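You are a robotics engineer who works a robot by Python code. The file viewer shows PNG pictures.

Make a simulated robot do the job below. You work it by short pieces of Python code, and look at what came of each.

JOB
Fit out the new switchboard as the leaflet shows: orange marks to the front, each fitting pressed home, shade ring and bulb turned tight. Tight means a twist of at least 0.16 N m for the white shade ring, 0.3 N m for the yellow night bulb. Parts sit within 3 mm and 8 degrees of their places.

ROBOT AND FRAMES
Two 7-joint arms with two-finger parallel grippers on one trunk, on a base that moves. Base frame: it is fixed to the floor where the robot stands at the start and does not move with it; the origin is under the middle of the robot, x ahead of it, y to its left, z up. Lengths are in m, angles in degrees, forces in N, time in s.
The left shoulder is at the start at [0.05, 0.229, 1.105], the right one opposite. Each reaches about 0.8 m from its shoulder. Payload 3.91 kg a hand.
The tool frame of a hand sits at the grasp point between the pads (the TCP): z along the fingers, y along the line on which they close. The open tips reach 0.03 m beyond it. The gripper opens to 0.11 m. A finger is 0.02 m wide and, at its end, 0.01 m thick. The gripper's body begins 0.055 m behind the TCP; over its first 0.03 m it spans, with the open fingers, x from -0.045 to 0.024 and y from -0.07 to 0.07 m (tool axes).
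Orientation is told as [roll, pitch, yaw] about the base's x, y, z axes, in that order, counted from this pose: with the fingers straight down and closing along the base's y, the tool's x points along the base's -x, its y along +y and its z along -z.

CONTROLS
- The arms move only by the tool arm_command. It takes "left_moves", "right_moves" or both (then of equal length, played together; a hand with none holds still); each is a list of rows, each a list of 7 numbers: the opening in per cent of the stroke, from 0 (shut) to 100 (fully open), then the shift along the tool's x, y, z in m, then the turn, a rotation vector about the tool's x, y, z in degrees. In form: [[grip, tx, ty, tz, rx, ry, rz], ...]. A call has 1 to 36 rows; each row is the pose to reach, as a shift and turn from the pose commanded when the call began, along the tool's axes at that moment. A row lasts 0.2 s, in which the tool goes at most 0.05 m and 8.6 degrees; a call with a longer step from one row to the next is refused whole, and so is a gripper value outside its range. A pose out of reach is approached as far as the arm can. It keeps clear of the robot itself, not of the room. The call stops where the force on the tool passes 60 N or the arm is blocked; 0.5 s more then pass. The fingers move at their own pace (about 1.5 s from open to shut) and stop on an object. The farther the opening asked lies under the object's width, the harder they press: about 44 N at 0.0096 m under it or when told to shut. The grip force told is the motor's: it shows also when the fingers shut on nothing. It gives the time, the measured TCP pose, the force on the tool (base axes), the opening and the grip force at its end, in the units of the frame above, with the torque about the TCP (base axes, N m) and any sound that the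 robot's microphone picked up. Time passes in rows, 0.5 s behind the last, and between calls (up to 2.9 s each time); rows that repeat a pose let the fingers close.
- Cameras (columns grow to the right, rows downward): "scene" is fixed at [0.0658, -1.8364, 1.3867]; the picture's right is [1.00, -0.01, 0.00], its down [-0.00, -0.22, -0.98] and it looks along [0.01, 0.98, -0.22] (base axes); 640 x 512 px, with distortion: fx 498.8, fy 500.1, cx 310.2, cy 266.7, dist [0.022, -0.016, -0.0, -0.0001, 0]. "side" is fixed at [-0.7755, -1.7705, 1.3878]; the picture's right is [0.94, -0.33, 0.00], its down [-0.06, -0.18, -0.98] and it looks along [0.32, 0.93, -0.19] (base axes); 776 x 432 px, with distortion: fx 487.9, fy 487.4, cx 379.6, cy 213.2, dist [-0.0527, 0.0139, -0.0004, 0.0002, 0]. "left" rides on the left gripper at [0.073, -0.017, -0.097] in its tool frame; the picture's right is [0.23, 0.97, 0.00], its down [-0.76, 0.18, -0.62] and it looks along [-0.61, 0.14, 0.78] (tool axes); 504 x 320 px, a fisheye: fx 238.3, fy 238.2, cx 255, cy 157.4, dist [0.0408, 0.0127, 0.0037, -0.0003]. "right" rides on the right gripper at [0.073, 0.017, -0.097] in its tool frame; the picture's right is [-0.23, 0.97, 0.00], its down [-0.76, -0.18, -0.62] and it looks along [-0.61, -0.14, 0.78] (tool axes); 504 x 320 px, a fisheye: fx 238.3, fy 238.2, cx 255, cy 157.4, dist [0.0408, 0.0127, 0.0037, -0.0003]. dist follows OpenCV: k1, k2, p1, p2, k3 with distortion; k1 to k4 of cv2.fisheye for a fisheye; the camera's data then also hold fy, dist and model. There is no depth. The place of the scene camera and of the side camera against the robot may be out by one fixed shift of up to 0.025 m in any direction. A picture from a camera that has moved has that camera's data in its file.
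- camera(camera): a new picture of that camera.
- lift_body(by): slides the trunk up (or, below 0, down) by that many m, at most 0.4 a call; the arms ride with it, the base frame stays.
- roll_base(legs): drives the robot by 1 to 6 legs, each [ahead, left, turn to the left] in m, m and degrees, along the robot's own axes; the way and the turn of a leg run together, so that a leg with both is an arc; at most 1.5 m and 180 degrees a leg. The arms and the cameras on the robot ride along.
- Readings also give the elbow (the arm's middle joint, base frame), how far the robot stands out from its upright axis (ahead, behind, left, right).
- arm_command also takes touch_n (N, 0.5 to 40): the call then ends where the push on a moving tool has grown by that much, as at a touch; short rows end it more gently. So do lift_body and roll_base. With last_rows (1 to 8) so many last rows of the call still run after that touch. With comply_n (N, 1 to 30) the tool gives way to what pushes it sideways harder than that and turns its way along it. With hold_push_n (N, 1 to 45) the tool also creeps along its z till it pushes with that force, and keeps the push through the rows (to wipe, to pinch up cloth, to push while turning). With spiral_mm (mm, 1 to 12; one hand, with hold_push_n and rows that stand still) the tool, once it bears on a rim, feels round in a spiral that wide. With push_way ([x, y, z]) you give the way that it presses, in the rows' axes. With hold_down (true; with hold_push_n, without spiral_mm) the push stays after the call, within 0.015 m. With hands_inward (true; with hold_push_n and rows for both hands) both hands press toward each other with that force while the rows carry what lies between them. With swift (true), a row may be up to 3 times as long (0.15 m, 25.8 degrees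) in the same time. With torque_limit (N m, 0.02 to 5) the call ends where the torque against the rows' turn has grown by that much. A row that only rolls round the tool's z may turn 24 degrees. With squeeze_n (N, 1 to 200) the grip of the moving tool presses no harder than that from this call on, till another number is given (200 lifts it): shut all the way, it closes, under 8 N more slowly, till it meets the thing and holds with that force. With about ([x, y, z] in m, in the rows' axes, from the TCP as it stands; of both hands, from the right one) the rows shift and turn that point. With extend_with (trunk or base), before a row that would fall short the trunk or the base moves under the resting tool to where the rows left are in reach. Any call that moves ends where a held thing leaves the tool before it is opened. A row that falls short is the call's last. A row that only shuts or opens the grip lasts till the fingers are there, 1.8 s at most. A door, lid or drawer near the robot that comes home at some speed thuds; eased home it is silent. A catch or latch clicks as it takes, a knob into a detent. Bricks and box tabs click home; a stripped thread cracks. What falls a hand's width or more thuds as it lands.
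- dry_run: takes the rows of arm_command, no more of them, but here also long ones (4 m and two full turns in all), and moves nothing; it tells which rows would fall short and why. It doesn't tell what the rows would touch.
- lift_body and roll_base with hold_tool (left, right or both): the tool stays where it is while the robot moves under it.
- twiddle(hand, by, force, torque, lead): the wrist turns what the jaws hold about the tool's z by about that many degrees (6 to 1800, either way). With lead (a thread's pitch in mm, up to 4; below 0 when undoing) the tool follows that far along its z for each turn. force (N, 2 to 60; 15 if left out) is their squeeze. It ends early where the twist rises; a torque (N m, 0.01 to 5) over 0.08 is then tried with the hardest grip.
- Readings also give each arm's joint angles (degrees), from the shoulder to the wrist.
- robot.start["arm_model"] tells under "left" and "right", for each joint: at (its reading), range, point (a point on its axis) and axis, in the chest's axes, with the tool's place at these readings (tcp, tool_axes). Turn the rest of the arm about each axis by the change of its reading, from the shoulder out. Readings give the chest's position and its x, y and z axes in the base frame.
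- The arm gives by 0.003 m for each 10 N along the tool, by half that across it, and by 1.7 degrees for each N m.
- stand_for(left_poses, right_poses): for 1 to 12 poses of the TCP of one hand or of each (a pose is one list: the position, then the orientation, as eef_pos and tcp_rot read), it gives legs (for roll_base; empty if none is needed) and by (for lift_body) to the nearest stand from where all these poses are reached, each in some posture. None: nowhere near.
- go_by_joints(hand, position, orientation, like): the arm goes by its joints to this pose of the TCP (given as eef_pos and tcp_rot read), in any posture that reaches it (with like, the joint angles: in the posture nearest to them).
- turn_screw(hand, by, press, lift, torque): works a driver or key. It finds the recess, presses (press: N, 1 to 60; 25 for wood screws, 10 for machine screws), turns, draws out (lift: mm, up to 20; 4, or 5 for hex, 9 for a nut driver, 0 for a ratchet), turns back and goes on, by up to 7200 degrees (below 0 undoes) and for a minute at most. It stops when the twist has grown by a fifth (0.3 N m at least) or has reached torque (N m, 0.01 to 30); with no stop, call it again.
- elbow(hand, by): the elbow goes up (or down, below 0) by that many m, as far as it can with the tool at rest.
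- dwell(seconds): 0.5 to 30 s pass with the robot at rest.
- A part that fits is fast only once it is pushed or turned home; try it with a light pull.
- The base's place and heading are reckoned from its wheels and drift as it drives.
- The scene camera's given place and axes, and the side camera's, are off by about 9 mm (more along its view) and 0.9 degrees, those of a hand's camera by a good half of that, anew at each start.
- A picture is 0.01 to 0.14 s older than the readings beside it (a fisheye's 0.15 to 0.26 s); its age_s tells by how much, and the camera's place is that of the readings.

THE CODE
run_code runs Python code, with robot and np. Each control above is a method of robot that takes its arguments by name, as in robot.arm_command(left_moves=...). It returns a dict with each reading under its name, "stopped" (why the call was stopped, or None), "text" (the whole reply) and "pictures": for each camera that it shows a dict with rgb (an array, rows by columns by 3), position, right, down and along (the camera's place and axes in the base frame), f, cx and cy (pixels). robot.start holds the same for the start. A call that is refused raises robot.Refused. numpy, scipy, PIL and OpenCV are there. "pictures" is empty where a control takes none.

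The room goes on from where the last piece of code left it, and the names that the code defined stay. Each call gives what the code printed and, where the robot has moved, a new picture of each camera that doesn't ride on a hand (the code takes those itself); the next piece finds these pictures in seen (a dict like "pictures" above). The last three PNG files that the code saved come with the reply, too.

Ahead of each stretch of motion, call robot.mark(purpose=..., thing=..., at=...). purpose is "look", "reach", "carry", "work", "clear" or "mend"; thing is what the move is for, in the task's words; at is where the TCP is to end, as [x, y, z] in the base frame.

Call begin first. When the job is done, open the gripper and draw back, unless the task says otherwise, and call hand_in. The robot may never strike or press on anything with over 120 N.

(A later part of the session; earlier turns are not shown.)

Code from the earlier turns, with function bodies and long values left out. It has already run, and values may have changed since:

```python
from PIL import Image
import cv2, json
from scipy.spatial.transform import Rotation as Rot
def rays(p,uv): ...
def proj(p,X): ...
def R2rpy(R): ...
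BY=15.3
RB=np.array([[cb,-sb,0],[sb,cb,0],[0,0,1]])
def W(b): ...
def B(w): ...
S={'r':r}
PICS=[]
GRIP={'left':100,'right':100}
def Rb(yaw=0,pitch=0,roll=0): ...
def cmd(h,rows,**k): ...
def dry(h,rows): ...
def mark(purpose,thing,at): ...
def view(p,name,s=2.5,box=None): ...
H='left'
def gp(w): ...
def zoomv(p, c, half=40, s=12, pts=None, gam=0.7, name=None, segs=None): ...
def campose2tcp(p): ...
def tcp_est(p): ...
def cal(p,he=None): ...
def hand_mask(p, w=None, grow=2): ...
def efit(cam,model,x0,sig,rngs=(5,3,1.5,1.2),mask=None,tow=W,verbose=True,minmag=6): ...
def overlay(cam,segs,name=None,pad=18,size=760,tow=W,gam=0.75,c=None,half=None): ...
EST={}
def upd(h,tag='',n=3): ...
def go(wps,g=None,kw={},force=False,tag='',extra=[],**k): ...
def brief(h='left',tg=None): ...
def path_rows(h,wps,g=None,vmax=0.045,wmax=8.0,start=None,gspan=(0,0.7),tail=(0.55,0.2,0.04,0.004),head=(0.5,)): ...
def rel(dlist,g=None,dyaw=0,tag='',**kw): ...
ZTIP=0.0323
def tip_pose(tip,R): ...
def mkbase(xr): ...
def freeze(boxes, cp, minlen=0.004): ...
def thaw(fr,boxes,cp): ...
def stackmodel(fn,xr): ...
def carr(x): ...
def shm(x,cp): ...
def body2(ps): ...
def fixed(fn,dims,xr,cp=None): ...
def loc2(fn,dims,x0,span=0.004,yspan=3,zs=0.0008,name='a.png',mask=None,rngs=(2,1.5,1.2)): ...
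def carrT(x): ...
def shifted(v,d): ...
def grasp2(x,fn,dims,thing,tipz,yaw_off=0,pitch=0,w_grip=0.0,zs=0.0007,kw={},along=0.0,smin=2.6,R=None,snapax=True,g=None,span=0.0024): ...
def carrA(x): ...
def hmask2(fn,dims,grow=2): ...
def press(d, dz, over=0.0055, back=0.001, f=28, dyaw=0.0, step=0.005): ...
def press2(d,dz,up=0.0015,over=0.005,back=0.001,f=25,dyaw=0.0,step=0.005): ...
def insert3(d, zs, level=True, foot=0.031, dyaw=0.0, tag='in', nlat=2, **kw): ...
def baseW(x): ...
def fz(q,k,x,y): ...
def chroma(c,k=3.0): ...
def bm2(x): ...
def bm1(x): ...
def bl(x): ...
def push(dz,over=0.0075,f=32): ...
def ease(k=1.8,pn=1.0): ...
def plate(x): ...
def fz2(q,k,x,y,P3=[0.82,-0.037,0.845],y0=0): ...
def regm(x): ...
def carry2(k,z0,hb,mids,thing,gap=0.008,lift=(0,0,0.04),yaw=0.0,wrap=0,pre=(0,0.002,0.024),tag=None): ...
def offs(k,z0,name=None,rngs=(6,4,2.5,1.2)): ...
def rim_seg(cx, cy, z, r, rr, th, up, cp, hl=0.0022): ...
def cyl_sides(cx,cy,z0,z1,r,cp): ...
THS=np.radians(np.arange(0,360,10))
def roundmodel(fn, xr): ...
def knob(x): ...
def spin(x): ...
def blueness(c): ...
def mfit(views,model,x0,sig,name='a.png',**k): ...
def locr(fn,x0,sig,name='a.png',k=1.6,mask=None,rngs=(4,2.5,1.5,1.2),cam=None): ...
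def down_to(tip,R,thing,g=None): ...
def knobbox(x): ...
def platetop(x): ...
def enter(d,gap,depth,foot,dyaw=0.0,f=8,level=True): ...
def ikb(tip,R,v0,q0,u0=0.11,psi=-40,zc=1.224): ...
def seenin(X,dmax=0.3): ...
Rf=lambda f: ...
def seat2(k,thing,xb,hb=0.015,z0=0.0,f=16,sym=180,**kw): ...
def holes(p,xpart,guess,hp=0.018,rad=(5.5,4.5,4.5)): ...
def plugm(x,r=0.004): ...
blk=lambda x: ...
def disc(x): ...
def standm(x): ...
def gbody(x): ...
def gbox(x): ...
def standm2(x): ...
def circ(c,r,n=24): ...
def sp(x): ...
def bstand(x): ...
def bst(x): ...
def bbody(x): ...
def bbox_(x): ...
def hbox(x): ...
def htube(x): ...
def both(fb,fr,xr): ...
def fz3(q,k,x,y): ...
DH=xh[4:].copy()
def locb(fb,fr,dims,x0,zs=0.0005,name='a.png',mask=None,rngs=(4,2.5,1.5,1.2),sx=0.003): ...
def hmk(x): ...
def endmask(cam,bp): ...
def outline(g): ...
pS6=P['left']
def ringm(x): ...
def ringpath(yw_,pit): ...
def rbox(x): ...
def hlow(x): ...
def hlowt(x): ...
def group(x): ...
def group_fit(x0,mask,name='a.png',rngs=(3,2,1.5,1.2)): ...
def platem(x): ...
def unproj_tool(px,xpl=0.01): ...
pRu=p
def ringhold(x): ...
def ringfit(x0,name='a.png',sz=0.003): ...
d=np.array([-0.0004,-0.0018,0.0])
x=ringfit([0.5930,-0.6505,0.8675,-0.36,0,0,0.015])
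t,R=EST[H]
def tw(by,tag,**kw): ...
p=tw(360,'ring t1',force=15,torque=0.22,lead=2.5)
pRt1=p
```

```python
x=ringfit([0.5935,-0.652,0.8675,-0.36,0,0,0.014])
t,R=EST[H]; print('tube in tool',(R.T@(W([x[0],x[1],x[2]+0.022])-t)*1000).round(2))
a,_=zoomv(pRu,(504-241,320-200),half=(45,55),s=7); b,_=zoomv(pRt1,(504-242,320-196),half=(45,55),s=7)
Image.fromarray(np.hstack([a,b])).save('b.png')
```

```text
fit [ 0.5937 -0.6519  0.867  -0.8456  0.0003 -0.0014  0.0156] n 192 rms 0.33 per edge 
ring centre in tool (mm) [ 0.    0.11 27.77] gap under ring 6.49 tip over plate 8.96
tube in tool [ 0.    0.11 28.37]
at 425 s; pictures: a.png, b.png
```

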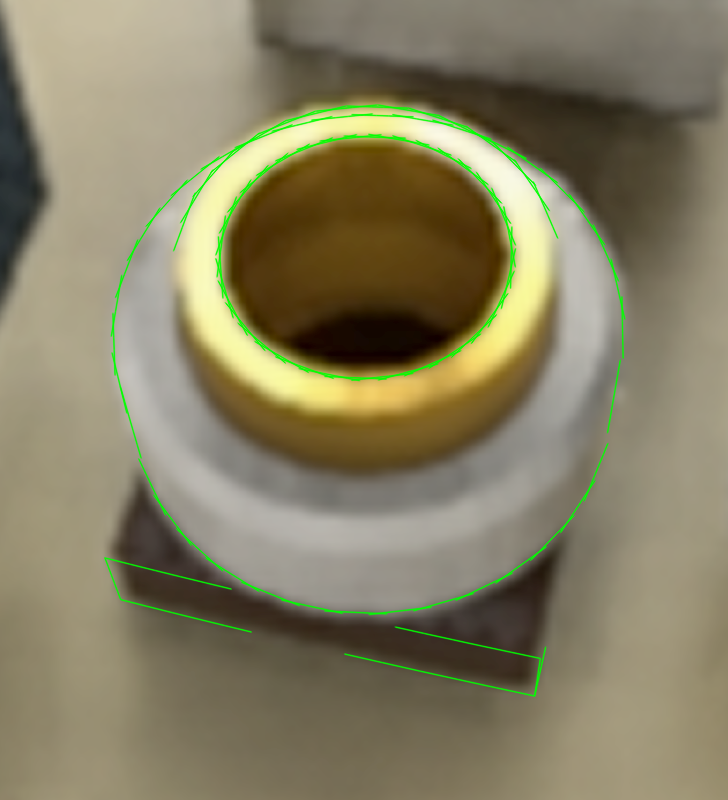

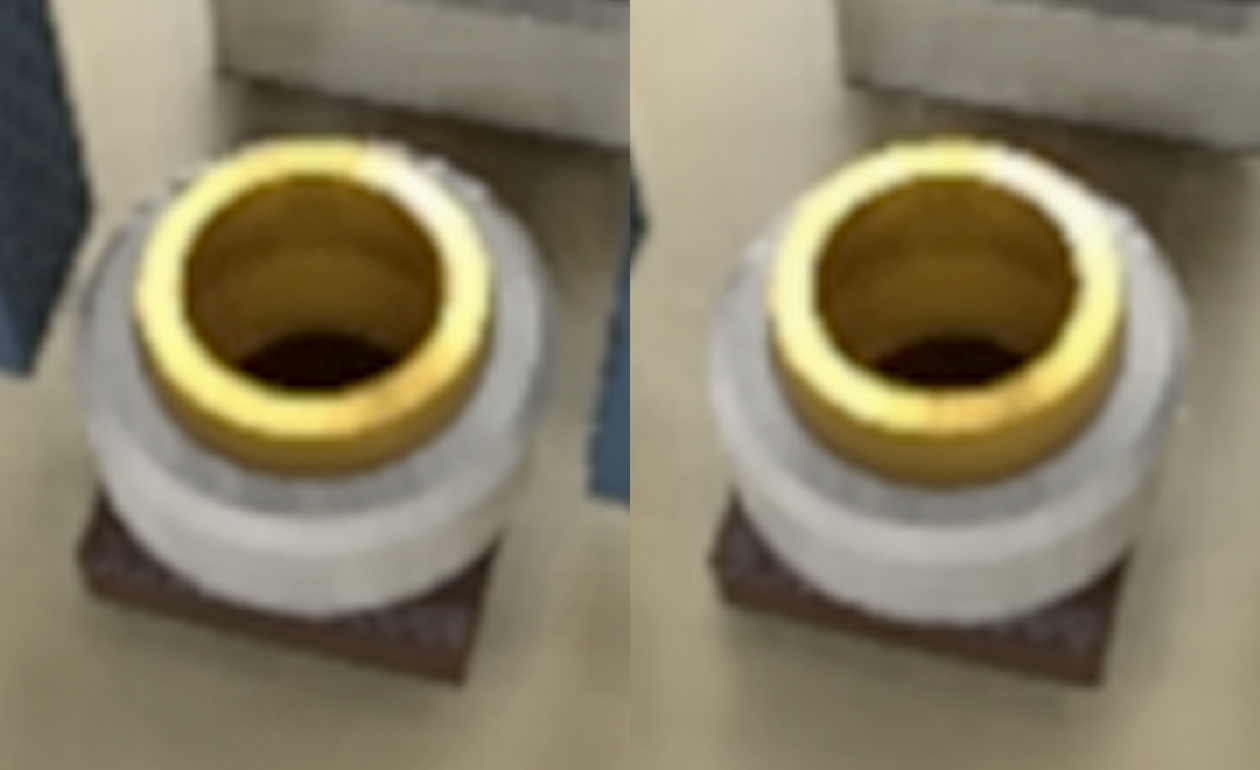

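```python
def ringhold2(x):
    cx,cy,z,yaw,du,dv,dz=x
    L,hp,l,ro_,ri,ht=DH
    return [('rim',cx,cy,z+hp+ht,ro_,0.0008,1,'f'),('rim',cx,cy,z+hp+ht,ri,0.0,1,'a'),
        ('rim',cx,cy,z+dz,0.0203,0.001,-1,'n'),('rim',cx,cy,z+dz+0.014,0.015,0.0,-1,'n'),('side',cx,cy,z+dz+0.001,z+dz+0.013,0.0203)]
def rf2(p,x0,name=None):
    cam=cal(p); cp=B(cam['position']); x0=np.array(x0,float); mm=both(platem,ringhold2,x0)
    x=efit(cam,lambda x:mm(x,cp),x0,[0.003,0.003,0.003,1,1e-5,1e-5,0.003],mask=hand_mask(p),rngs=(4,3,2,1.5,1.2))
    if name: overlay(cam,mm(x,cp),name,pad=14,size=700)
    return x
xa=rf2(pRu,[0.5931,-0.6507,0.8678,-0.5,0,0,0.0147],'a.png'); xb=rf2(pRt1,[0.5937,-0.6519,0.867,-0.5,0,0,0.0135],'b.png'); print((xa[6]-xb[6])*1000)
```

```text
fit [ 0.5932 -0.651   0.8682 -1.0343  0.      0.      0.0141] n 187 rms 0.34 per edge 
fit [ 0.5937 -0.6521  0.8672 -0.849   0.      0.      0.0124] n 181 rms 0.31 per edge 
1.7742135088362077
at 425 s; pictures: a.png, b.png
```

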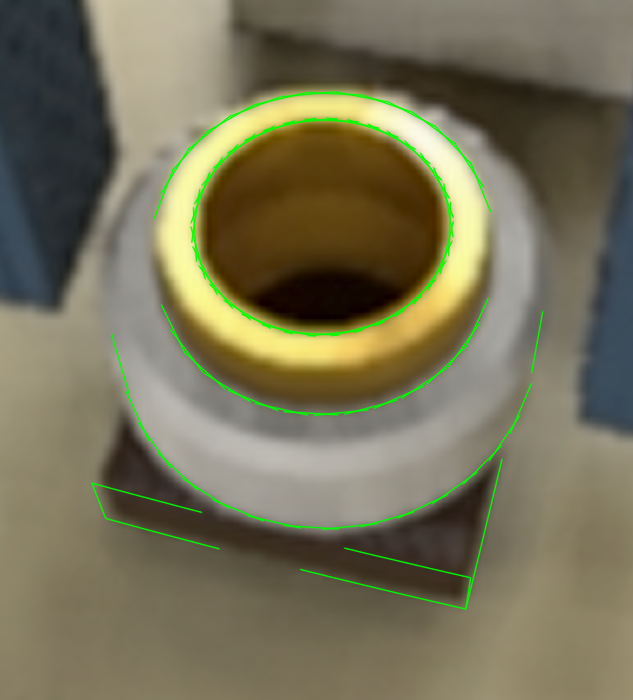

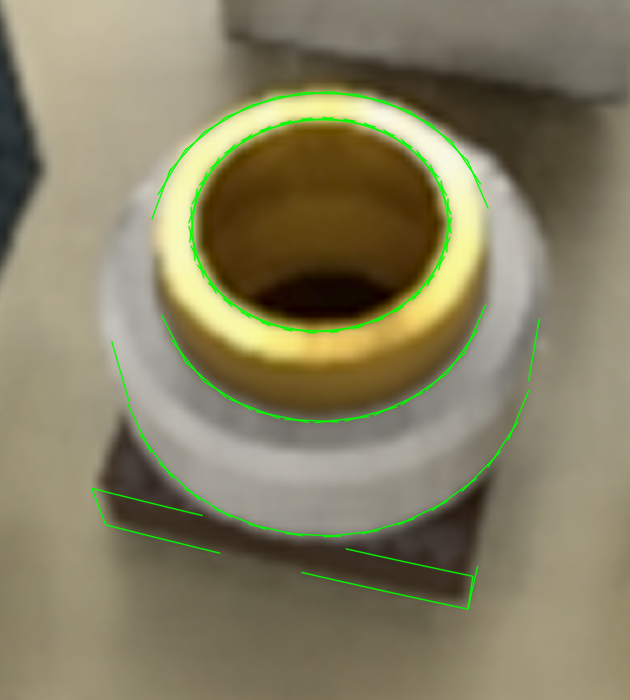

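```python
mark('work','white shade ring',EST[H][0]+np.array([0,0,-0.004]))
cmd(H,[[gp(0.045),0,0,0,0,0,0]])
p=tw(1000,'ring t2',force=15,torque=0.22,lead=2.1); pRt2=p
print(S['r']['text'])
view(p,'b.png',2)
```

```text
t=484.5 uvz [ 0.5925 -0.6505  0.9153] rpy [  0.5  -0.2 144.4] F [ 0.4 -0.7  0.1] T [0.01 0.02 0.01] w 0.063 g 0.1 q [78, 1, -90, 40, -97, 80, 44] zc 1.2216 
   >> fingers rolled: 708.0
   >> strokes: 7
   >> stopped: the twist at the wrist rose to the torque asked for
t: 484.5
left_eef_pos: [0.7441, -0.4715, 0.9151]
left_tcp_rot: [0.5, -0.2, 159.7]
left_force: [0.6, -0.6, 0.1]
left_mean force: [0.15, 0.08, -0.06]
left_ft_torque: [0.01, 0.02, 0.01]
left_gripper_width: 0.063
left_grip_force: 0.1
left_joint angles: [77.9, 1.3, -90.3, 40.1, -97.0, 80.3, 43.8]
left_elbow: [0.5967, -0.2137, 1.1568]
right_eef_pos: [0.3026, -0.6544, 1.1287]
right_tcp_rot: [0.0, -0.3, -46.0]
right_force: [0.5, -0.3, -0.8]
right_mean force: [0.14, -0.08, -0.04]
right_ft_torque: [-0.01, 0.01, -0.01]
right_gripper_width: 0.1096
right_grip_force: 0.0
right_joint angles: [102.8, 85.7, -78.5, 139.2, -70.8, 104.7, -102.5]
right_elbow: [0.0464, -0.7881, 1.2341]
trunk travel left (down, up): [-0.442, 0.061]
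robot x, y, heading: [0.1841, -0.2605, -24.7]
stands out: [0.693, 0.295, 0.295, 0.599]
chest position: [0.1876, -0.2622, 1.2216]
chest axes: [[0.9093, -0.4162, 0.0], [0.4162, 0.9093, 0.0], [0.0, 0.0, 1.0]]
stops so far: 1
fingers rolled: 708.0
strokes: 7
stopped: the twist at the wrist rose to the torque asked for
at 485 s; pictures: scene, side, b.png
```

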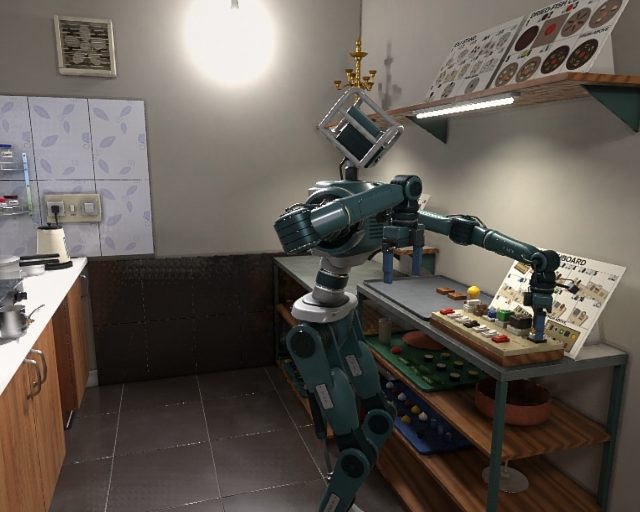

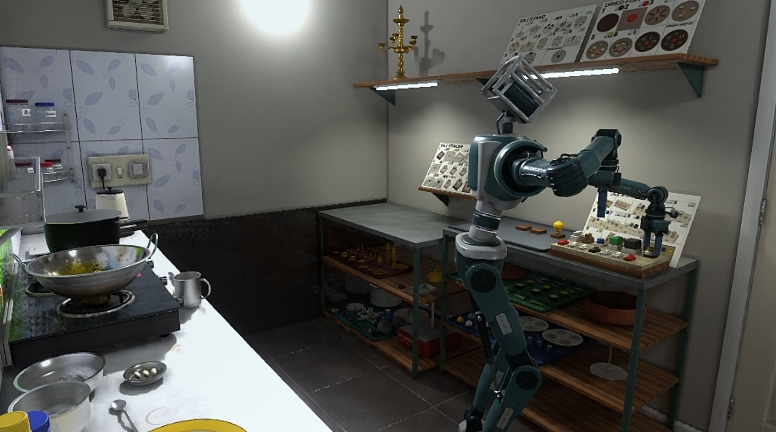

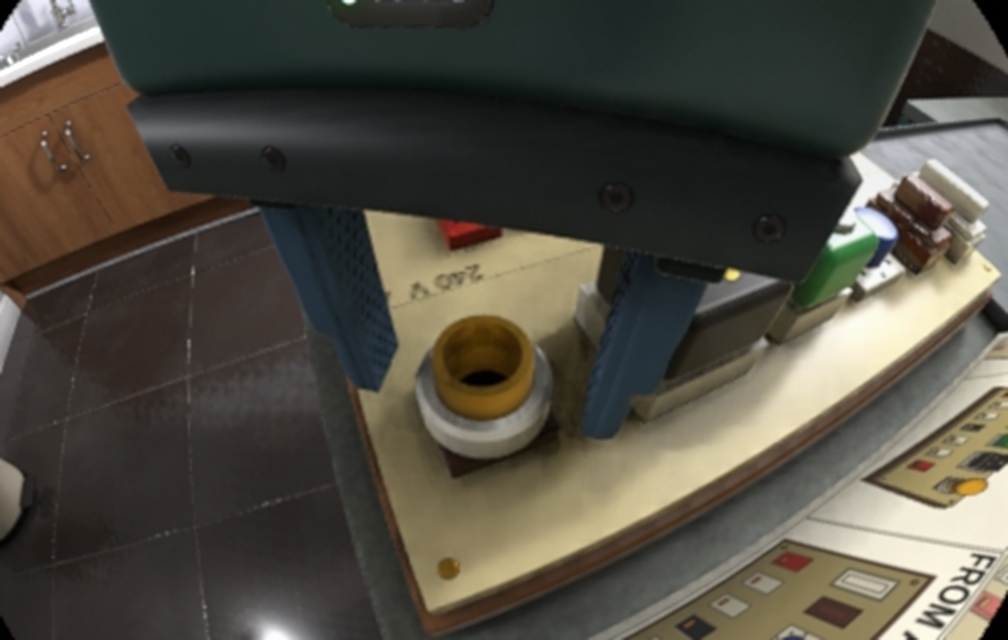

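```python
xc=rf2(pRt2,[0.5925,-0.6505,0.867,-0.5,0,0,0.009],'a.png')
xg=group_fit([0.5925,-0.6505,0.8675,-0.36],S['mask'],name=None)
cam=S['cam']; cp=B(cam['position']); mm=stackmodel(group,xg); overlay(cam,mm(xg,cp),'b.png',size=1400,c=(160,140),half=(150,90));
```

```text
fit [ 0.5923 -0.6507  0.8687 -1.1671  0.      0.      0.0087] n 175 rms 0.33 per edge 
fit [ 0.5915 -0.6501  0.8678 -0.3028] n 194 rms 0.51 per edge
at 485 s; pictures: a.png, b.png
```

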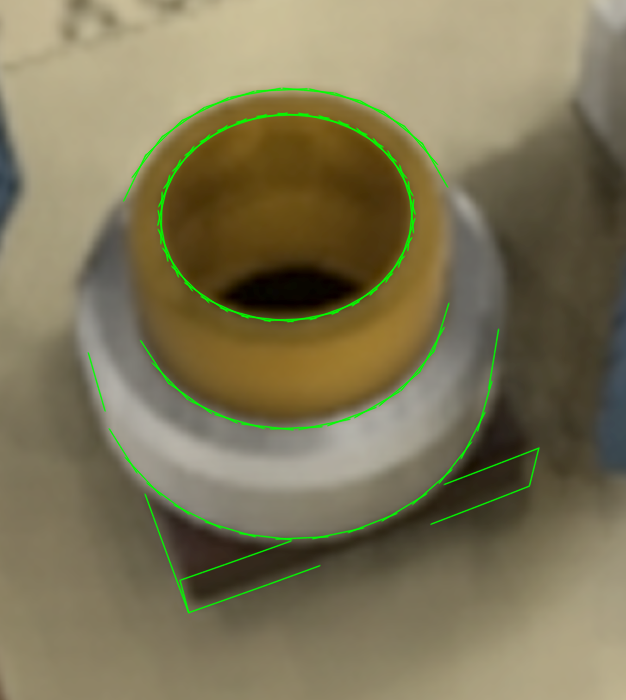

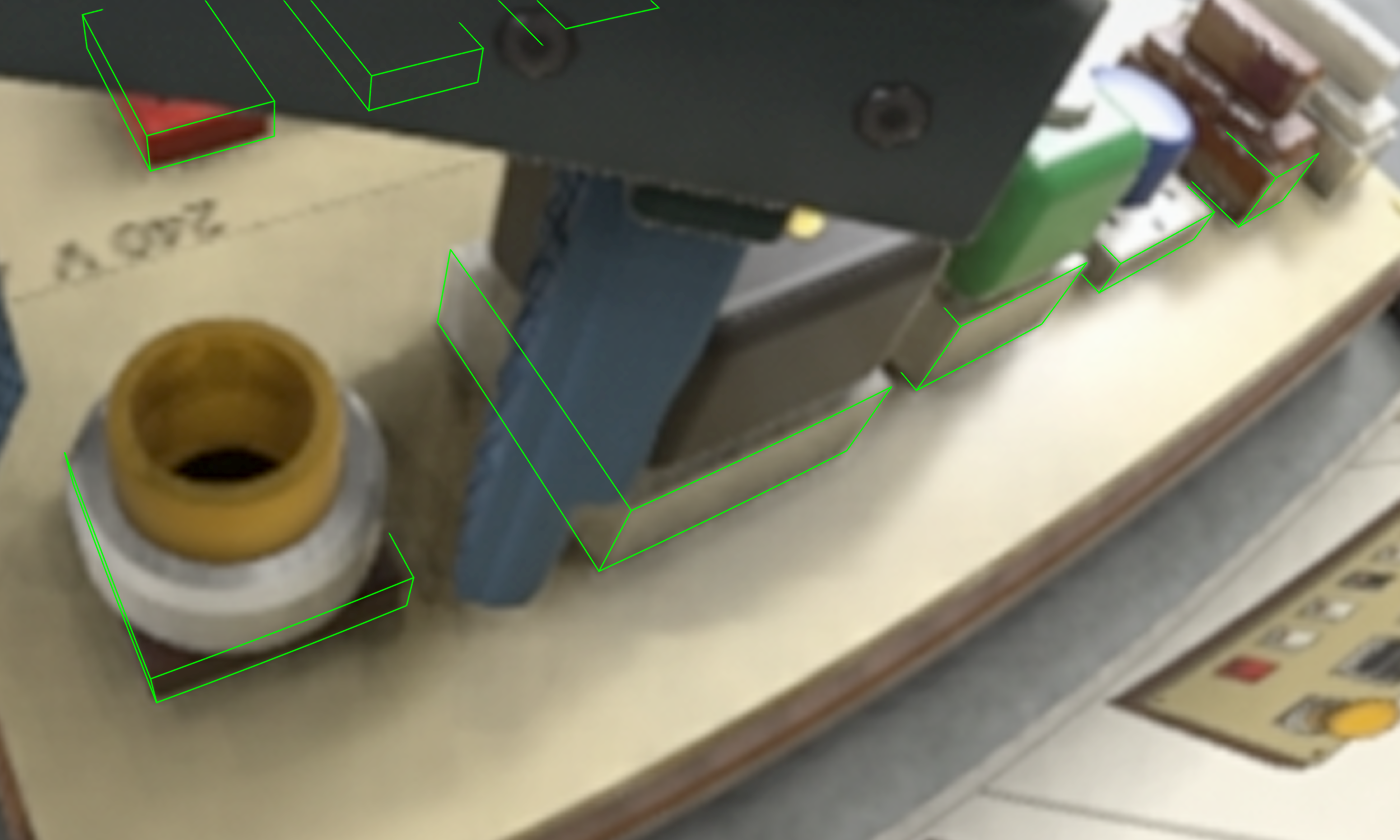

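```python
Xb=np.array([0.726,-0.153,0.875])
L=seenin(Xb,0.42)
for l in L: print(l)
```

```text
(8, 'red1 hover', [63.0, 77.0], 0.235, [0.58, -0.07, 1.04])
(56, '', [106.0, 28.0], 0.237, [0.57, -0.18, 1.06])
(57, 'standII', [174.0, 128.0], 0.285, [0.57, -0.31, 1.06])
(87, 'swc hover', [263.0, 189.0], 0.192, [0.66, -0.28, 1.01])
(110, 'B1 hover', [376.0, 214.0], 0.339, [0.51, -0.36, 1.03])
(112, 'clear', [377.0, 214.0], 0.343, [0.5, -0.37, 1.03])
(113, 'in', [378.0, 213.0], 0.343, [0.5, -0.37, 1.03])
(114, 'rim', [378.0, 213.0], 0.343, [0.5, -0.37, 1.03])
(115, 'B1 hover2', [373.0, 214.0], 0.343, [0.5, -0.36, 1.03])
(116, 'B1 hover2b', [373.0, 214.0], 0.343, [0.5, -0.36, 1.03])
(121, 'clear', [374.0, 206.0], 0.348, [0.51, -0.37, 1.04])
(130, 'B2c hover', [397.0, 199.0], 0.383, [0.48, -0.41, 1.01])
(131, 'in', [400.0, 211.0], 0.374, [0.48, -0.41, 1.0])
(132, 'push', [399.0, 211.0], 0.375, [0.48, -0.41, 1.0])
(133, 'pull', [400.0, 211.0], 0.375, [0.48, -0.41, 1.0])
(137, 'B3 hover', [428.0, 223.0], 0.41, [0.5, -0.47, 1.01])
(138, 'in', [434.0, 235.0], 0.403, [0.5, -0.47, 0.98])
(139, 'pull', [434.0, 235.0], 0.403, [0.5, -0.47, 0.98])
(140, 'pull', [434.0, 235.0], 0.403, [0.5, -0.47, 0.98])
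(144, 'knob on hover', [431.0, 229.0], 0.408, [0.51, -0.47, 1.02])
(145, 'in', [432.0, 237.0], 0.404, [0.51, -0.47, 1.01])
(146, 'push', [433.0, 238.0], 0.403, [0.51, -0.47, 1.01])
(147, 'pull', [433.0, 238.0], 0.403, [0.51, -0.47, 1.01])
at 485 s; pictures: none, as the robot has not moved
```

```python
ims=[]
for i in (8,56,57,87,110,130):
    q=PICS[i]; cm=cal(q); c=proj(cm,W([[0.726,-0.153,0.866]]))[0]; d=np.linalg.norm(B(cm['position'])-Xb)
    hf=0.062/d*238; m,_=zoomv(q,c,half=hf,s=220/hf); ims.append(cv2.resize(m,(440,440)))
Image.fromarray(np.vstack([np.hstack(ims[:3]),np.hstack(ims[3:])])).save('a.png')
print(THS)
view(PICS[87],'b.png',2)
```

```text
[0.     0.1745 0.3491 0.5236 0.6981 0.8727 1.0472 1.2217 1.3963 1.5708 1.7453 1.9199 2.0944 2.2689 2.4435 2.618  2.7925 2.9671 3.1416 3.3161 3.4907 3.6652
 3.8397 4.0143 4.1888 4.3633 4.5379 4.7124 4.8869 5.0615 5.236  5.4105 5.5851 5.7596 5.9341 6.1087]
at 485 s; pictures: a.png, b.png
```

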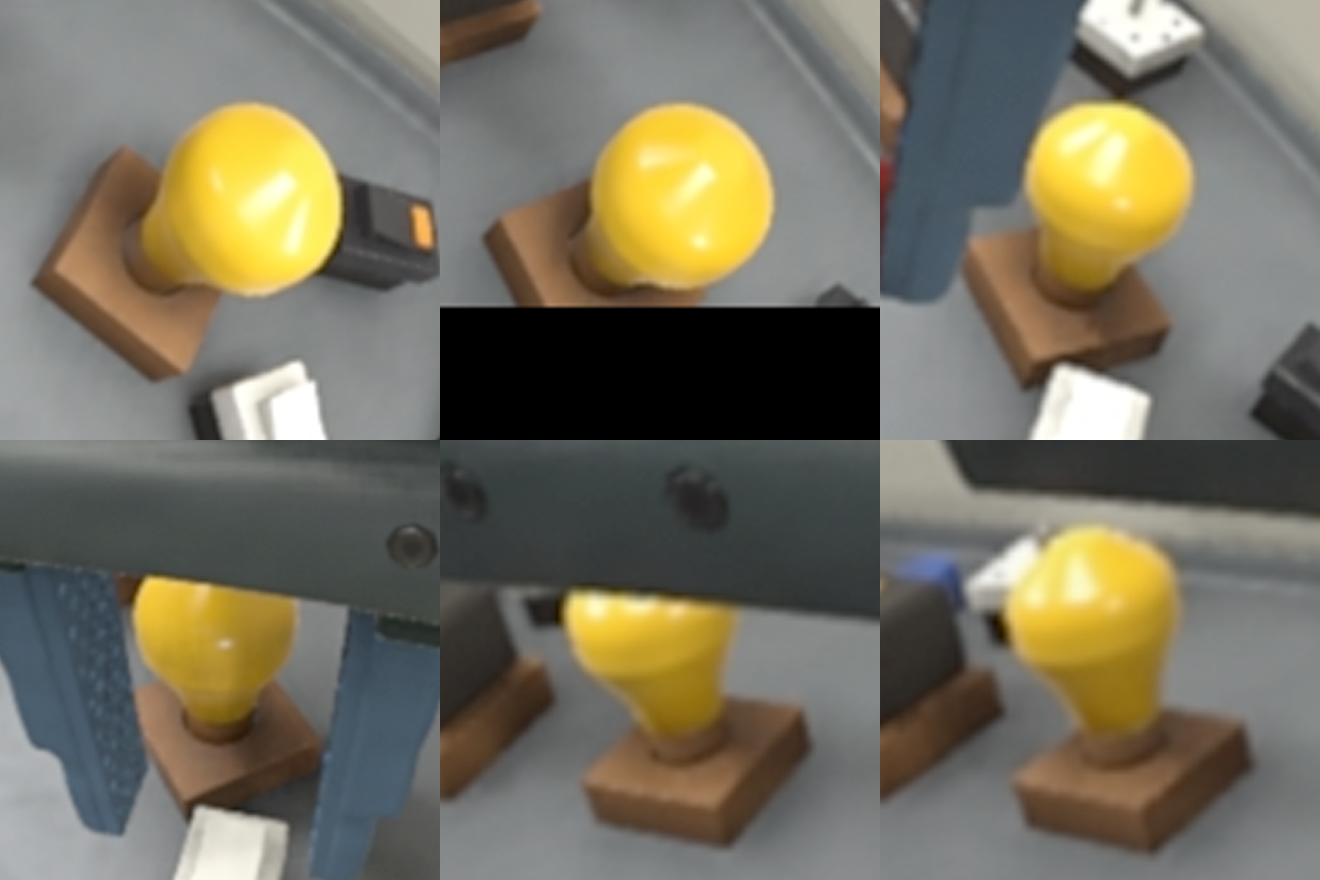

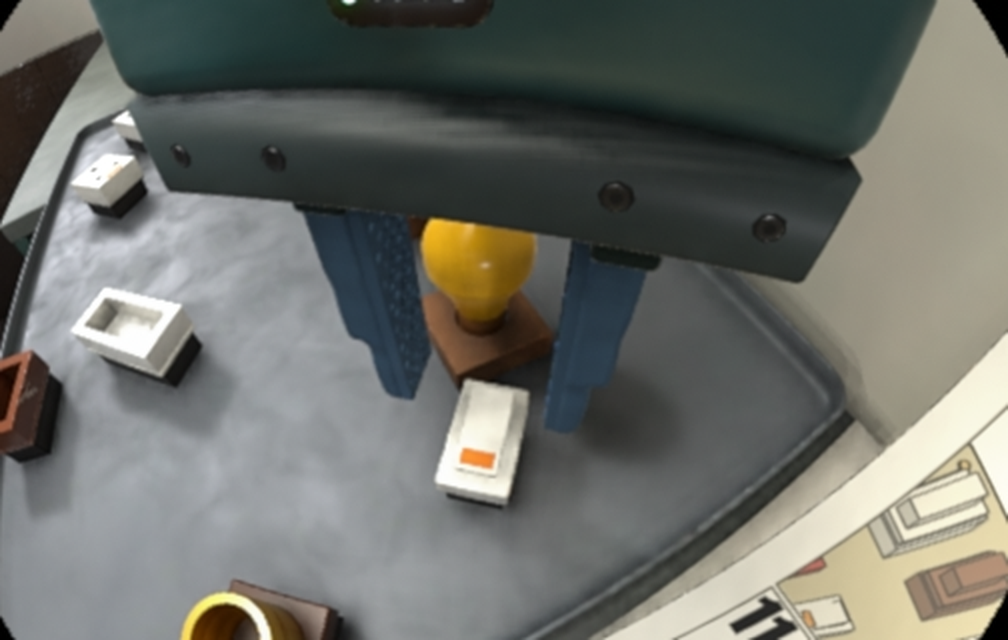

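```python
import inspect
print([n for n in ('ray','rays','unproj','pixray') if n in globals()])
def yellow_pts(q,Xc,rad=0.05,mask=None,s=4,thr=None):
    cm=cal(q); c=proj(cm,W([Xc]))[0]; d=np.linalg.norm(B(cm['position'])-Xc); hf=int(rad/d*238*1.25)
    a=q['rgb'].astype(np.float32); y=(a[...,0]+a[...,1])/2-a[...,2]
    x0,y0=max(0,int(c[0])-hf),max(0,int(c[1])-hf); x1,y1=min(504,int(c[0])+hf),min(320,int(c[1])+hf)
    Y=cv2.resize(y[y0:y1,x0:x1],None,fx=s,fy=s,interpolation=cv2.INTER_CUBIC)
    pk=np.percentile(y[int(c[1])-5:int(c[1])+5,int(c[0])-5:int(c[0])+5],70); th=0.5*pk if thr is None else thr
    m=(Y>th).astype(np.uint8); cs,_=cv2.findContours(m,cv2.RETR_EXTERNAL,cv2.CHAIN_APPROX_NONE); C=max(cs,key=cv2.contourArea)[:,0,:].astype(float)
    C=(C+0.5)/s-0.5+[x0,y0]; C=C[::s]; hm=hand_mask(q,grow=3) if mask is None else mask
    ok=np.array([not hm[int(round(v)),int(round(u))] and 2<u<501 and 2<v<317 for u,v in C]); return cm,C[ok],pk
ims=[]; YV={}
for i in (8,56,57,87,130,131,137,138,144):
    cm,C,pk=yellow_pts(PICS[i],np.array([0.726,-0.153,0.876])); YV[i]=(cm,C)
    c=proj(cm,W([[0.726,-0.153,0.87]]))[0]; d=np.linalg.norm(B(cm['position'])-Xb); hf=0.05/d*238
    ims.append(cv2.resize(zoomv(PICS[i],c,half=hf,s=200/hf,pts=C)[0],(400,400)))
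Image.fromarray(np.vstack([np.hstack(ims[k:k+3]) for k in (0,3,6)])).save('a.png')
```

```text
['rays']
at 485 s; pictures: a.png
```

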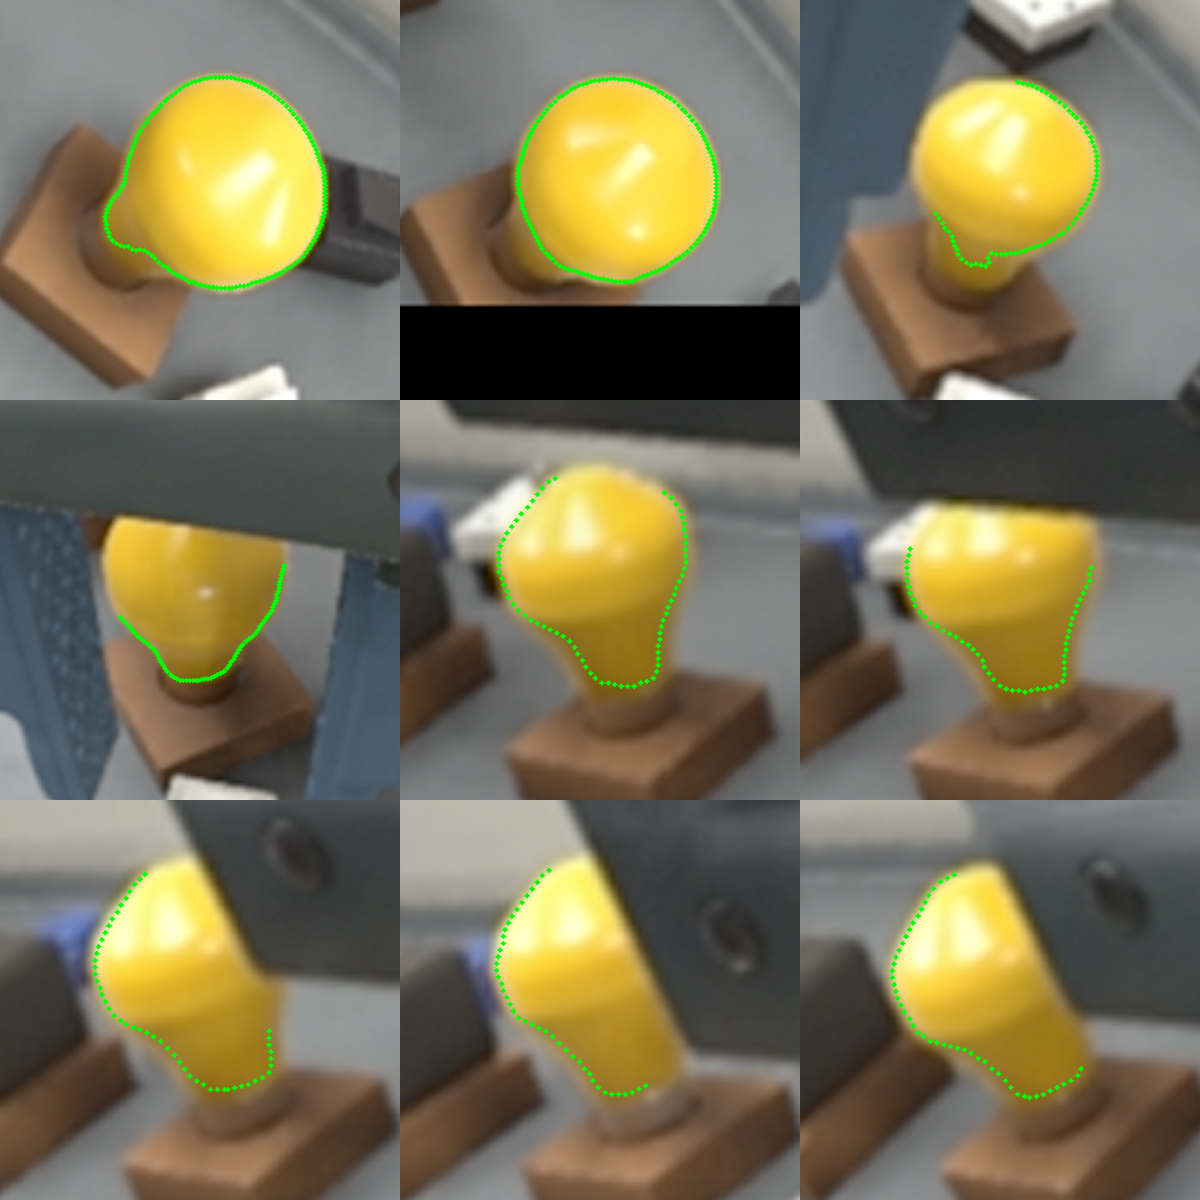

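```python
from scipy.optimize import least_squares
from scipy.ndimage import map_coordinates
def sd_poly(Pq,prof):
    # signed distance of (rho,z) points to the profile polyline (outside positive)
    A=prof[:-1]; D=prof[1:]-A; t=np.clip(((Pq[...,None,:]-A)*D).sum(-1)/(D*D).sum(-1),0,1)
    E=Pq[...,None,:]-(A+t[...,None]*D); dist=np.sqrt((E*E).sum(-1)).min(-1)
    r=np.interp(Pq[...,1],prof[:,1],prof[:,0],left=-1,right=-1); return np.where(Pq[...,0]<r,-dist,dist)
def ray_sd(cm,uv,c,prof,Rm=np.eye(3)):
    o=B(cm['position']); d=rays(cm,uv)@RB; o=(o-c)@Rm; d=d@Rm
    mid=np.array([0,0,prof[:,1].mean()]); t0=((mid-o)*d).sum(1); ts=t0[:,None]+np.linspace(-0.045,0.045,91)
    X=o+d[:,None,:]*ts[...,None]; return sd_poly(np.stack([np.hypot(X[...,0],X[...,1]),X[...,2]],-1),prof).min(1)
def outline(cm,c,prof,Rm=np.eye(3),s=4):
    th=np.linspace(0,2*np.pi,72,endpoint=False); cir=[proj(cm,W(c+np.c_[r*np.cos(th),r*np.sin(th),np.full(72,z)]@Rm.T)) for r,z in prof]
    m=np.zeros((320*s,504*s),np.uint8)
    for a,b in zip(cir[:-1],cir[1:]): cv2.fillConvexPoly(m,cv2.convexHull((((np.r_[a,b]+0.5)*s-0.5)*16).round().astype(np.int32)),1,shift=4)
    C=max(cv2.findContours(m,cv2.RETR_EXTERNAL,cv2.CHAIN_APPROX_NONE)[0],key=len)[:,0,:].astype(float); C=(C+0.5)/s-0.5
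    from scipy.ndimage import gaussian_filter1d as gf
    Cs=gf(C,5,axis=0,mode='wrap'); T=np.roll(Cs,-2,0)-np.roll(Cs,2,0); N=np.c_[T[:,1],-T[:,0]]; N/=np.linalg.norm(N,axis=1)[:,None]
    if ((Cs-Cs.mean(0))*N).sum()<0: N=-N
    return Cs[::6],N[::6]
def outline_obs(cm,mask,c,prof,rng,Rm=np.eye(3),minmag=8):
    C,N=outline(cm,c,prof,Rm); ss=np.arange(-rng-1,rng+1.01,0.25); Q=C[:,None,:]+N[:,None,:]*ss[None,:,None]
    a=cm['rgb'].astype(float); I=np.stack([map_coordinates(a[...,k],[Q[...,1],Q[...,0]],order=3,mode='nearest') for k in range(3)],-1)
    G=np.linalg.norm(I[:,8:]-I[:,:-8],axis=-1)/2; sm=ss[4:-4]; k=G.argmax(1); out=[]
    for i,kk in enumerate(k):
        if 0<kk<G.shape[1]-1 and G[i,kk]>minmag:
            g=G[i,kk-1:kk+2]; dd=0.5*(g[0]-g[2])/(g[0]-2*g[1]+g[2]-1e-9); q=C[i]+N[i]*(sm[kk]+dd*0.25)
            if 2<q[0]<501 and 2<q[1]<317 and not mask[int(round(q[1])),int(round(q[0]))]: out.append(q)
    return np.array(out)
def bprof(a):
    # z from the widest band's middle
    rb,zb,r1,z1,R_,z2,z3,r4,z4,z5=a
    return np.array([[1e-5,zb-0.0081],[rb,zb-0.008],[rb,zb],[r1,z1],[R_,z2],[R_,z3],[r4,z4],[1e-5,z5]])
a0=np.array([0.0105,0.845,0.018,0.868,0.0222,0.878,0.886,0.012,0.899,0.902]); idx=[8,56,57,87,130,131,137,144]
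VW=[(cal(PICS[i]),hand_mask(PICS[i],grow=1)) for i in idx]
# start offsets of each view from the colour blobs
x=np.r_[a0,np.tile([0.726,-0.153,0.0],len(idx))]
sg=np.r_[0.001,0.004,0.003,0.005,0.002,0.005,0.005,0.005,0.004,0.004,np.tile([0.002,0.002,0.0007],len(idx))]; x00=x.copy()
for rng in (4,2.5,1.5):
    OB=[outline_obs(v[0],v[1],x[10+3*j:13+3*j],bprof(x[:10]),rng) for j,v in enumerate(VW)]
    def res(z):
        y=x00+z*sg; pr=bprof(y[:10]); o=[]
        for j,v in enumerate(VW):
            d=np.linalg.norm(B(v[0]['position'])-Xb); o.append(ray_sd(v[0],OB[j],y[10+3*j:13+3*j],pr)/d*238/0.35)
        return np.r_[np.concatenate(o),z]
    s=least_squares(res,(x-x00)/sg,loss='soft_l1',max_nfev=15,diff_step=1e-3 if False else None); x=x00+s.x*sg
    print(x[:10].round(4),np.sqrt(np.mean(s.fun**2)))
print(x[10:].reshape(-1,3).round(4)); BA=x[:10].copy(); BC=x[10:].reshape(-1,3)
ims=[]
for j,i in enumerate(idx):
    cm=VW[j][0]; c=proj(cm,W([[0.726,-0.153,0.87]]))[0]; d=np.linalg.norm(B(cm['position'])-Xb); hf=0.05/d*238
    ims.append(cv2.resize(zoomv(PICS[i],c,half=hf,s=200/hf,segs=[outline(cm,BC[j],bprof(BA))[0]])[0],(400,400)))
Image.fromarray(np.vstack([np.hstack(ims[k:k+4]) for k in (0,4)])).save('a.png')
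```

```text
[0.0108 0.8456 0.0133 0.8584 0.0219 0.8756 0.8876 0.0177 0.8933 0.9038] 2.318282401551288
[0.0111 0.8454 0.0128 0.857  0.022  0.8753 0.8868 0.0191 0.8918 0.9036] 1.3473653878577683
[0.0114 0.8456 0.012  0.8549 0.0221 0.8754 0.8865 0.0192 0.8916 0.9035] 1.0125320956704549
[[ 0.7245 -0.1514  0.0004]
 [ 0.7244 -0.1519 -0.0005]
 [ 0.7244 -0.152   0.0007]
 [ 0.726  -0.1505 -0.0011]
 [ 0.7274 -0.1538  0.0003]
 [ 0.7265 -0.1564 -0.0002]
 [ 0.7273 -0.1541  0.0005]
 [ 0.7262 -0.1552 -0.0007]]
at 485 s; pictures: a.png
```

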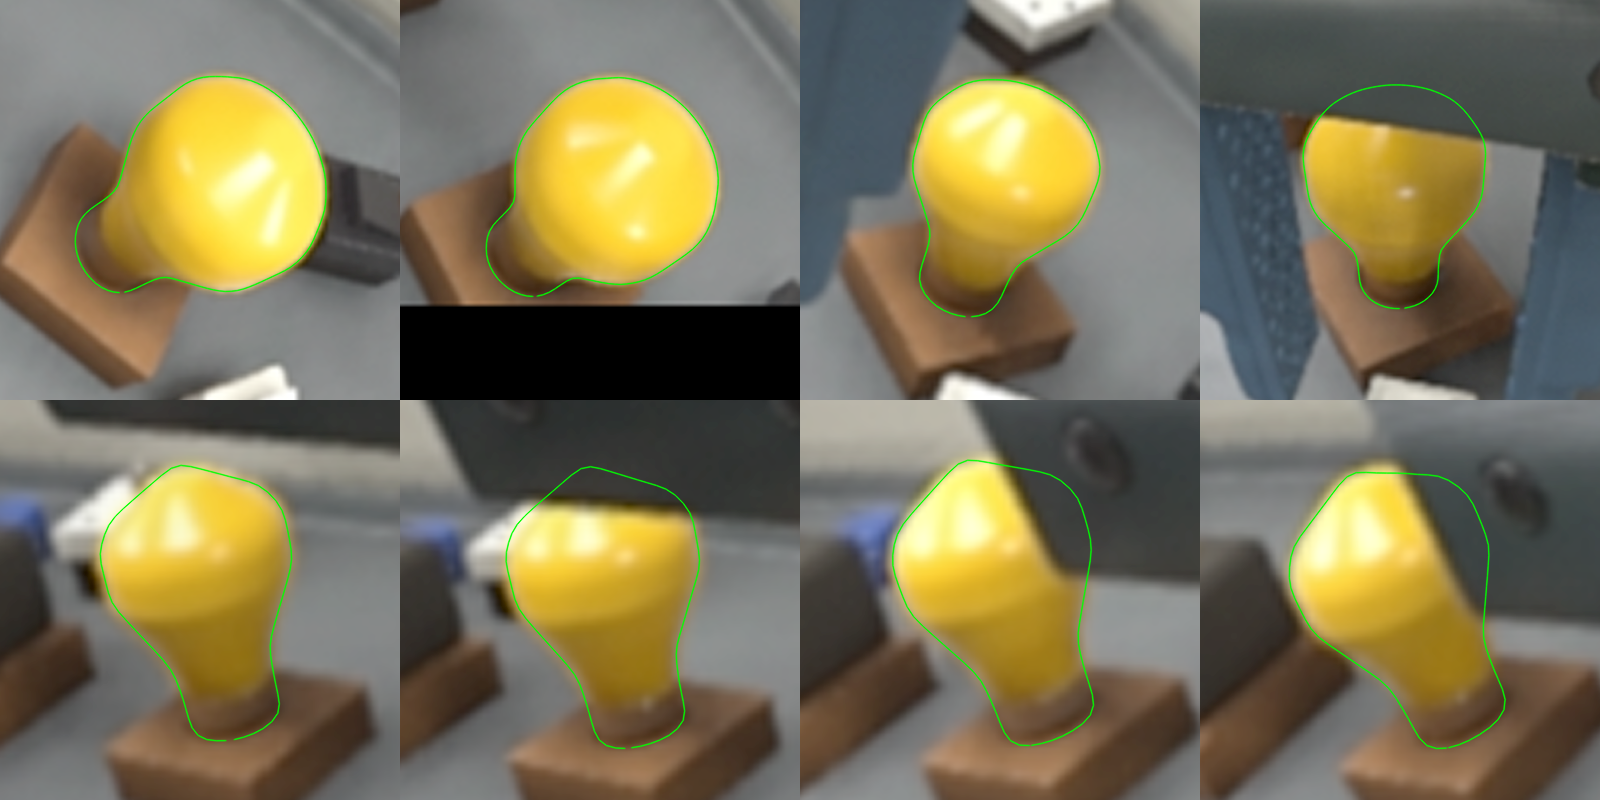

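```python
t0,R0n=EST[H]; tp=B(t0+R0n@[0,0,ZTIP]); print(tp)
wps=[tip_pose([tp[0],tp[1],0.935],Rb(144)),tip_pose([0.594,-0.615,0.962],Rb(139)),tip_pose([0.615,-0.40,0.968],Rb(118)),tip_pose([0.690,-0.215,0.952],Rb(102)),tip_pose([0.725,-0.151,0.917],Rb(100))]
rows=path_rows(H,wps,gp(0.063),start=EST[H]); print(len(rows),dry(H,rows))
print(robot.dry_run(left_moves=rows)['text'])
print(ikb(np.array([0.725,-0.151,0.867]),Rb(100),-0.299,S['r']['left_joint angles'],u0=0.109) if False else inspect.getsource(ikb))
```

```text
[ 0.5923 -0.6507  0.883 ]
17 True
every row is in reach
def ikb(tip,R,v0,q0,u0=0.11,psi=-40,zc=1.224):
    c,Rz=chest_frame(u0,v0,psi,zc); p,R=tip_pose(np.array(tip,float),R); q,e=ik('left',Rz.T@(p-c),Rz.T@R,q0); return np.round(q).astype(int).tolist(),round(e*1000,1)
at 485 s; pictures: scene, side
```

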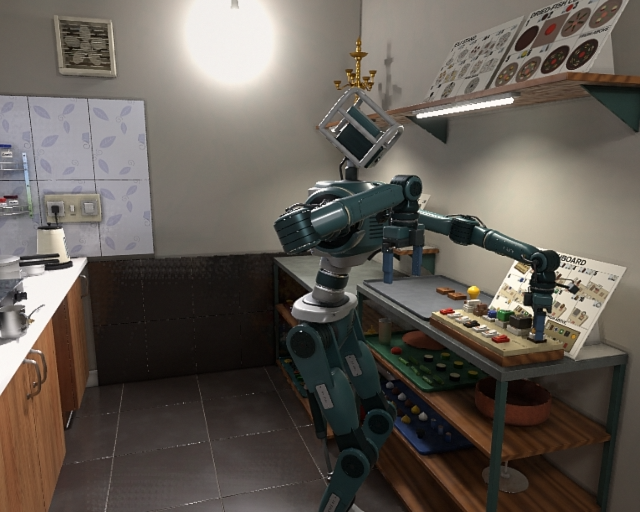

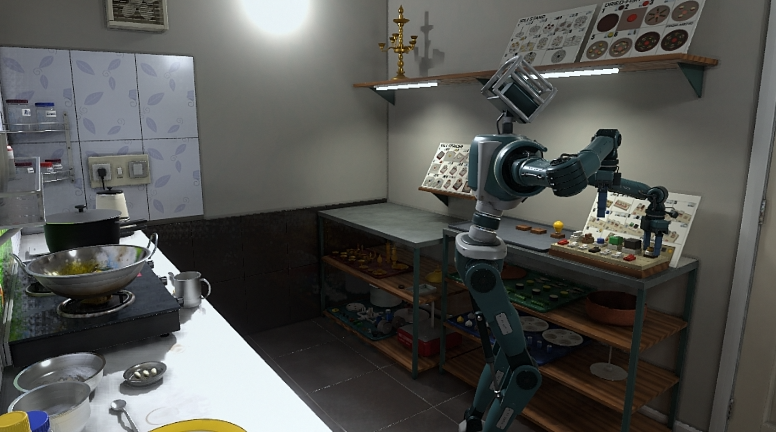

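```python
wps=[tip_pose([tp[0],tp[1]-0.001,0.945],Rb(144)),tip_pose([0.594,-0.615,0.968],Rb(139)),tip_pose([0.615,-0.40,0.970],Rb(118)),tip_pose([0.690,-0.215,0.952],Rb(102)),tip_pose([0.725,-0.151,0.917],Rb(100))]
mark('reach','yellow night bulb',wps[-1][0])
p=go(wps,g=gp(0.063),tag='bulb hover'); pBuh=p
view(p,'a.png',2)
```

```text
t=488.3 uvz [ 0.7232 -0.1494  0.9488] rpy [ -0.    0.2 100.4] F [ 0.  -0.2  0.4] T [-0.02 -0.    0.01] w 0.063 g 0.0 q [73, 88, -88, 97, -92, 76, -30] zc 1.2216 ('err', [-1.8, 1.6, -0.5])
   >> left joints allow a turn about the tool's z of: [140.0, -200.0]
at 488 s; pictures: scene, side, a.png
```

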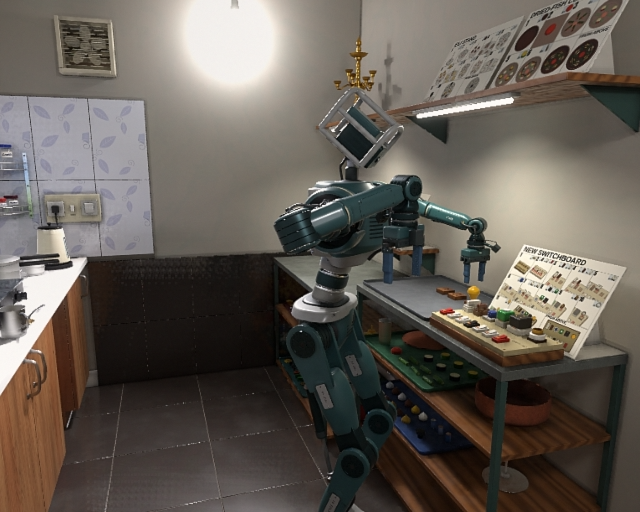

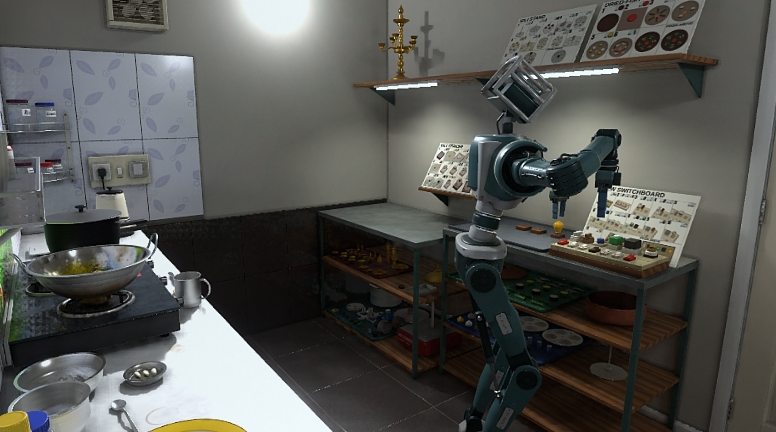

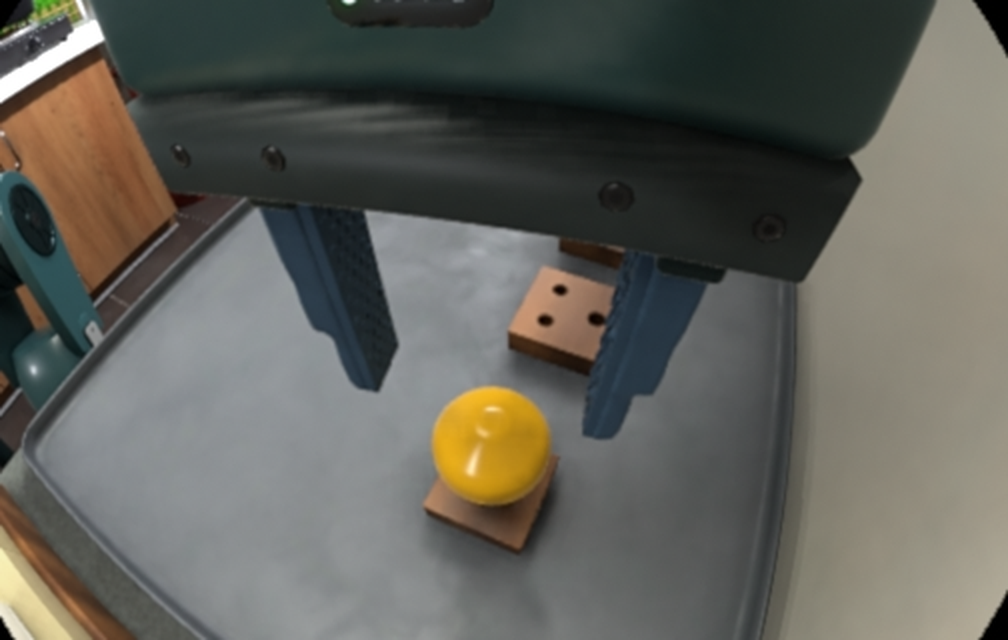

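```python
def fit_rev(cm,mask,c0,prof,sg,tilt0=(0,0),name='a.png',rngs=(4,2.5,1.5),piv=0.881,free_scale=0.0):
    # c: shift of the profile's axis (u,v,dz); tilt about the point at height piv
    x0=np.r_[c0,tilt0,0.]; sg=np.r_[sg,max(free_scale,1e-7)]; x=x0.copy(); pr0=prof-[0,piv]
    def pose(y):
        pr=pr0.copy(); pr[1:-1,0]+=y[5]
        return np.array([y[0],y[1],piv+y[2]]),pr,Rot.from_rotvec([y[3],y[4],0],degrees=True).as_matrix()
    d=np.linalg.norm(B(cm['position'])-pose(x)[0])
    for rng in rngs:
        c,pr,Rm=pose(x); ob=outline_obs(cm,mask,c,pr,rng,Rm)
        def res(z):
            c,pr,Rm=pose(x0+z*sg); return np.r_[ray_sd(cm,ob,c,pr,Rm)/d*238/0.35,z]
        s=least_squares(res,(x-x0)/sg,loss='soft_l1',max_nfev=25); x=x0+s.x*sg
    c,pr,Rm=pose(x); print('fit',x.round(4),'n',len(ob),'rms px',(np.sqrt(np.mean(s.fun[:-6]**2))*0.35).round(2))
    if name:
        O=outline(cm,c,pr,Rm)[0]; cc=(O.min(0)+O.max(0))/2; hf=(O.max(0)-O.min(0)).max()/2+14; zoomv(cm,cc,half=hf,s=400/hf,segs=[O],pts=ob,name=name)
    return x
xb=fit_rev(S['cam'],S['mask'],[0.725,-0.151,0.0],bprof(BA),[0.004,0.004,0.0007,0.3,0.3],rngs=(8,5,2.5,1.5),free_scale=0.0005)
```

```text
fit [ 0.7261 -0.1515  0.0006  0.5637 -0.1844 -0.0003] n 113 rms px 0.41
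at 488 s; pictures: a.png
```

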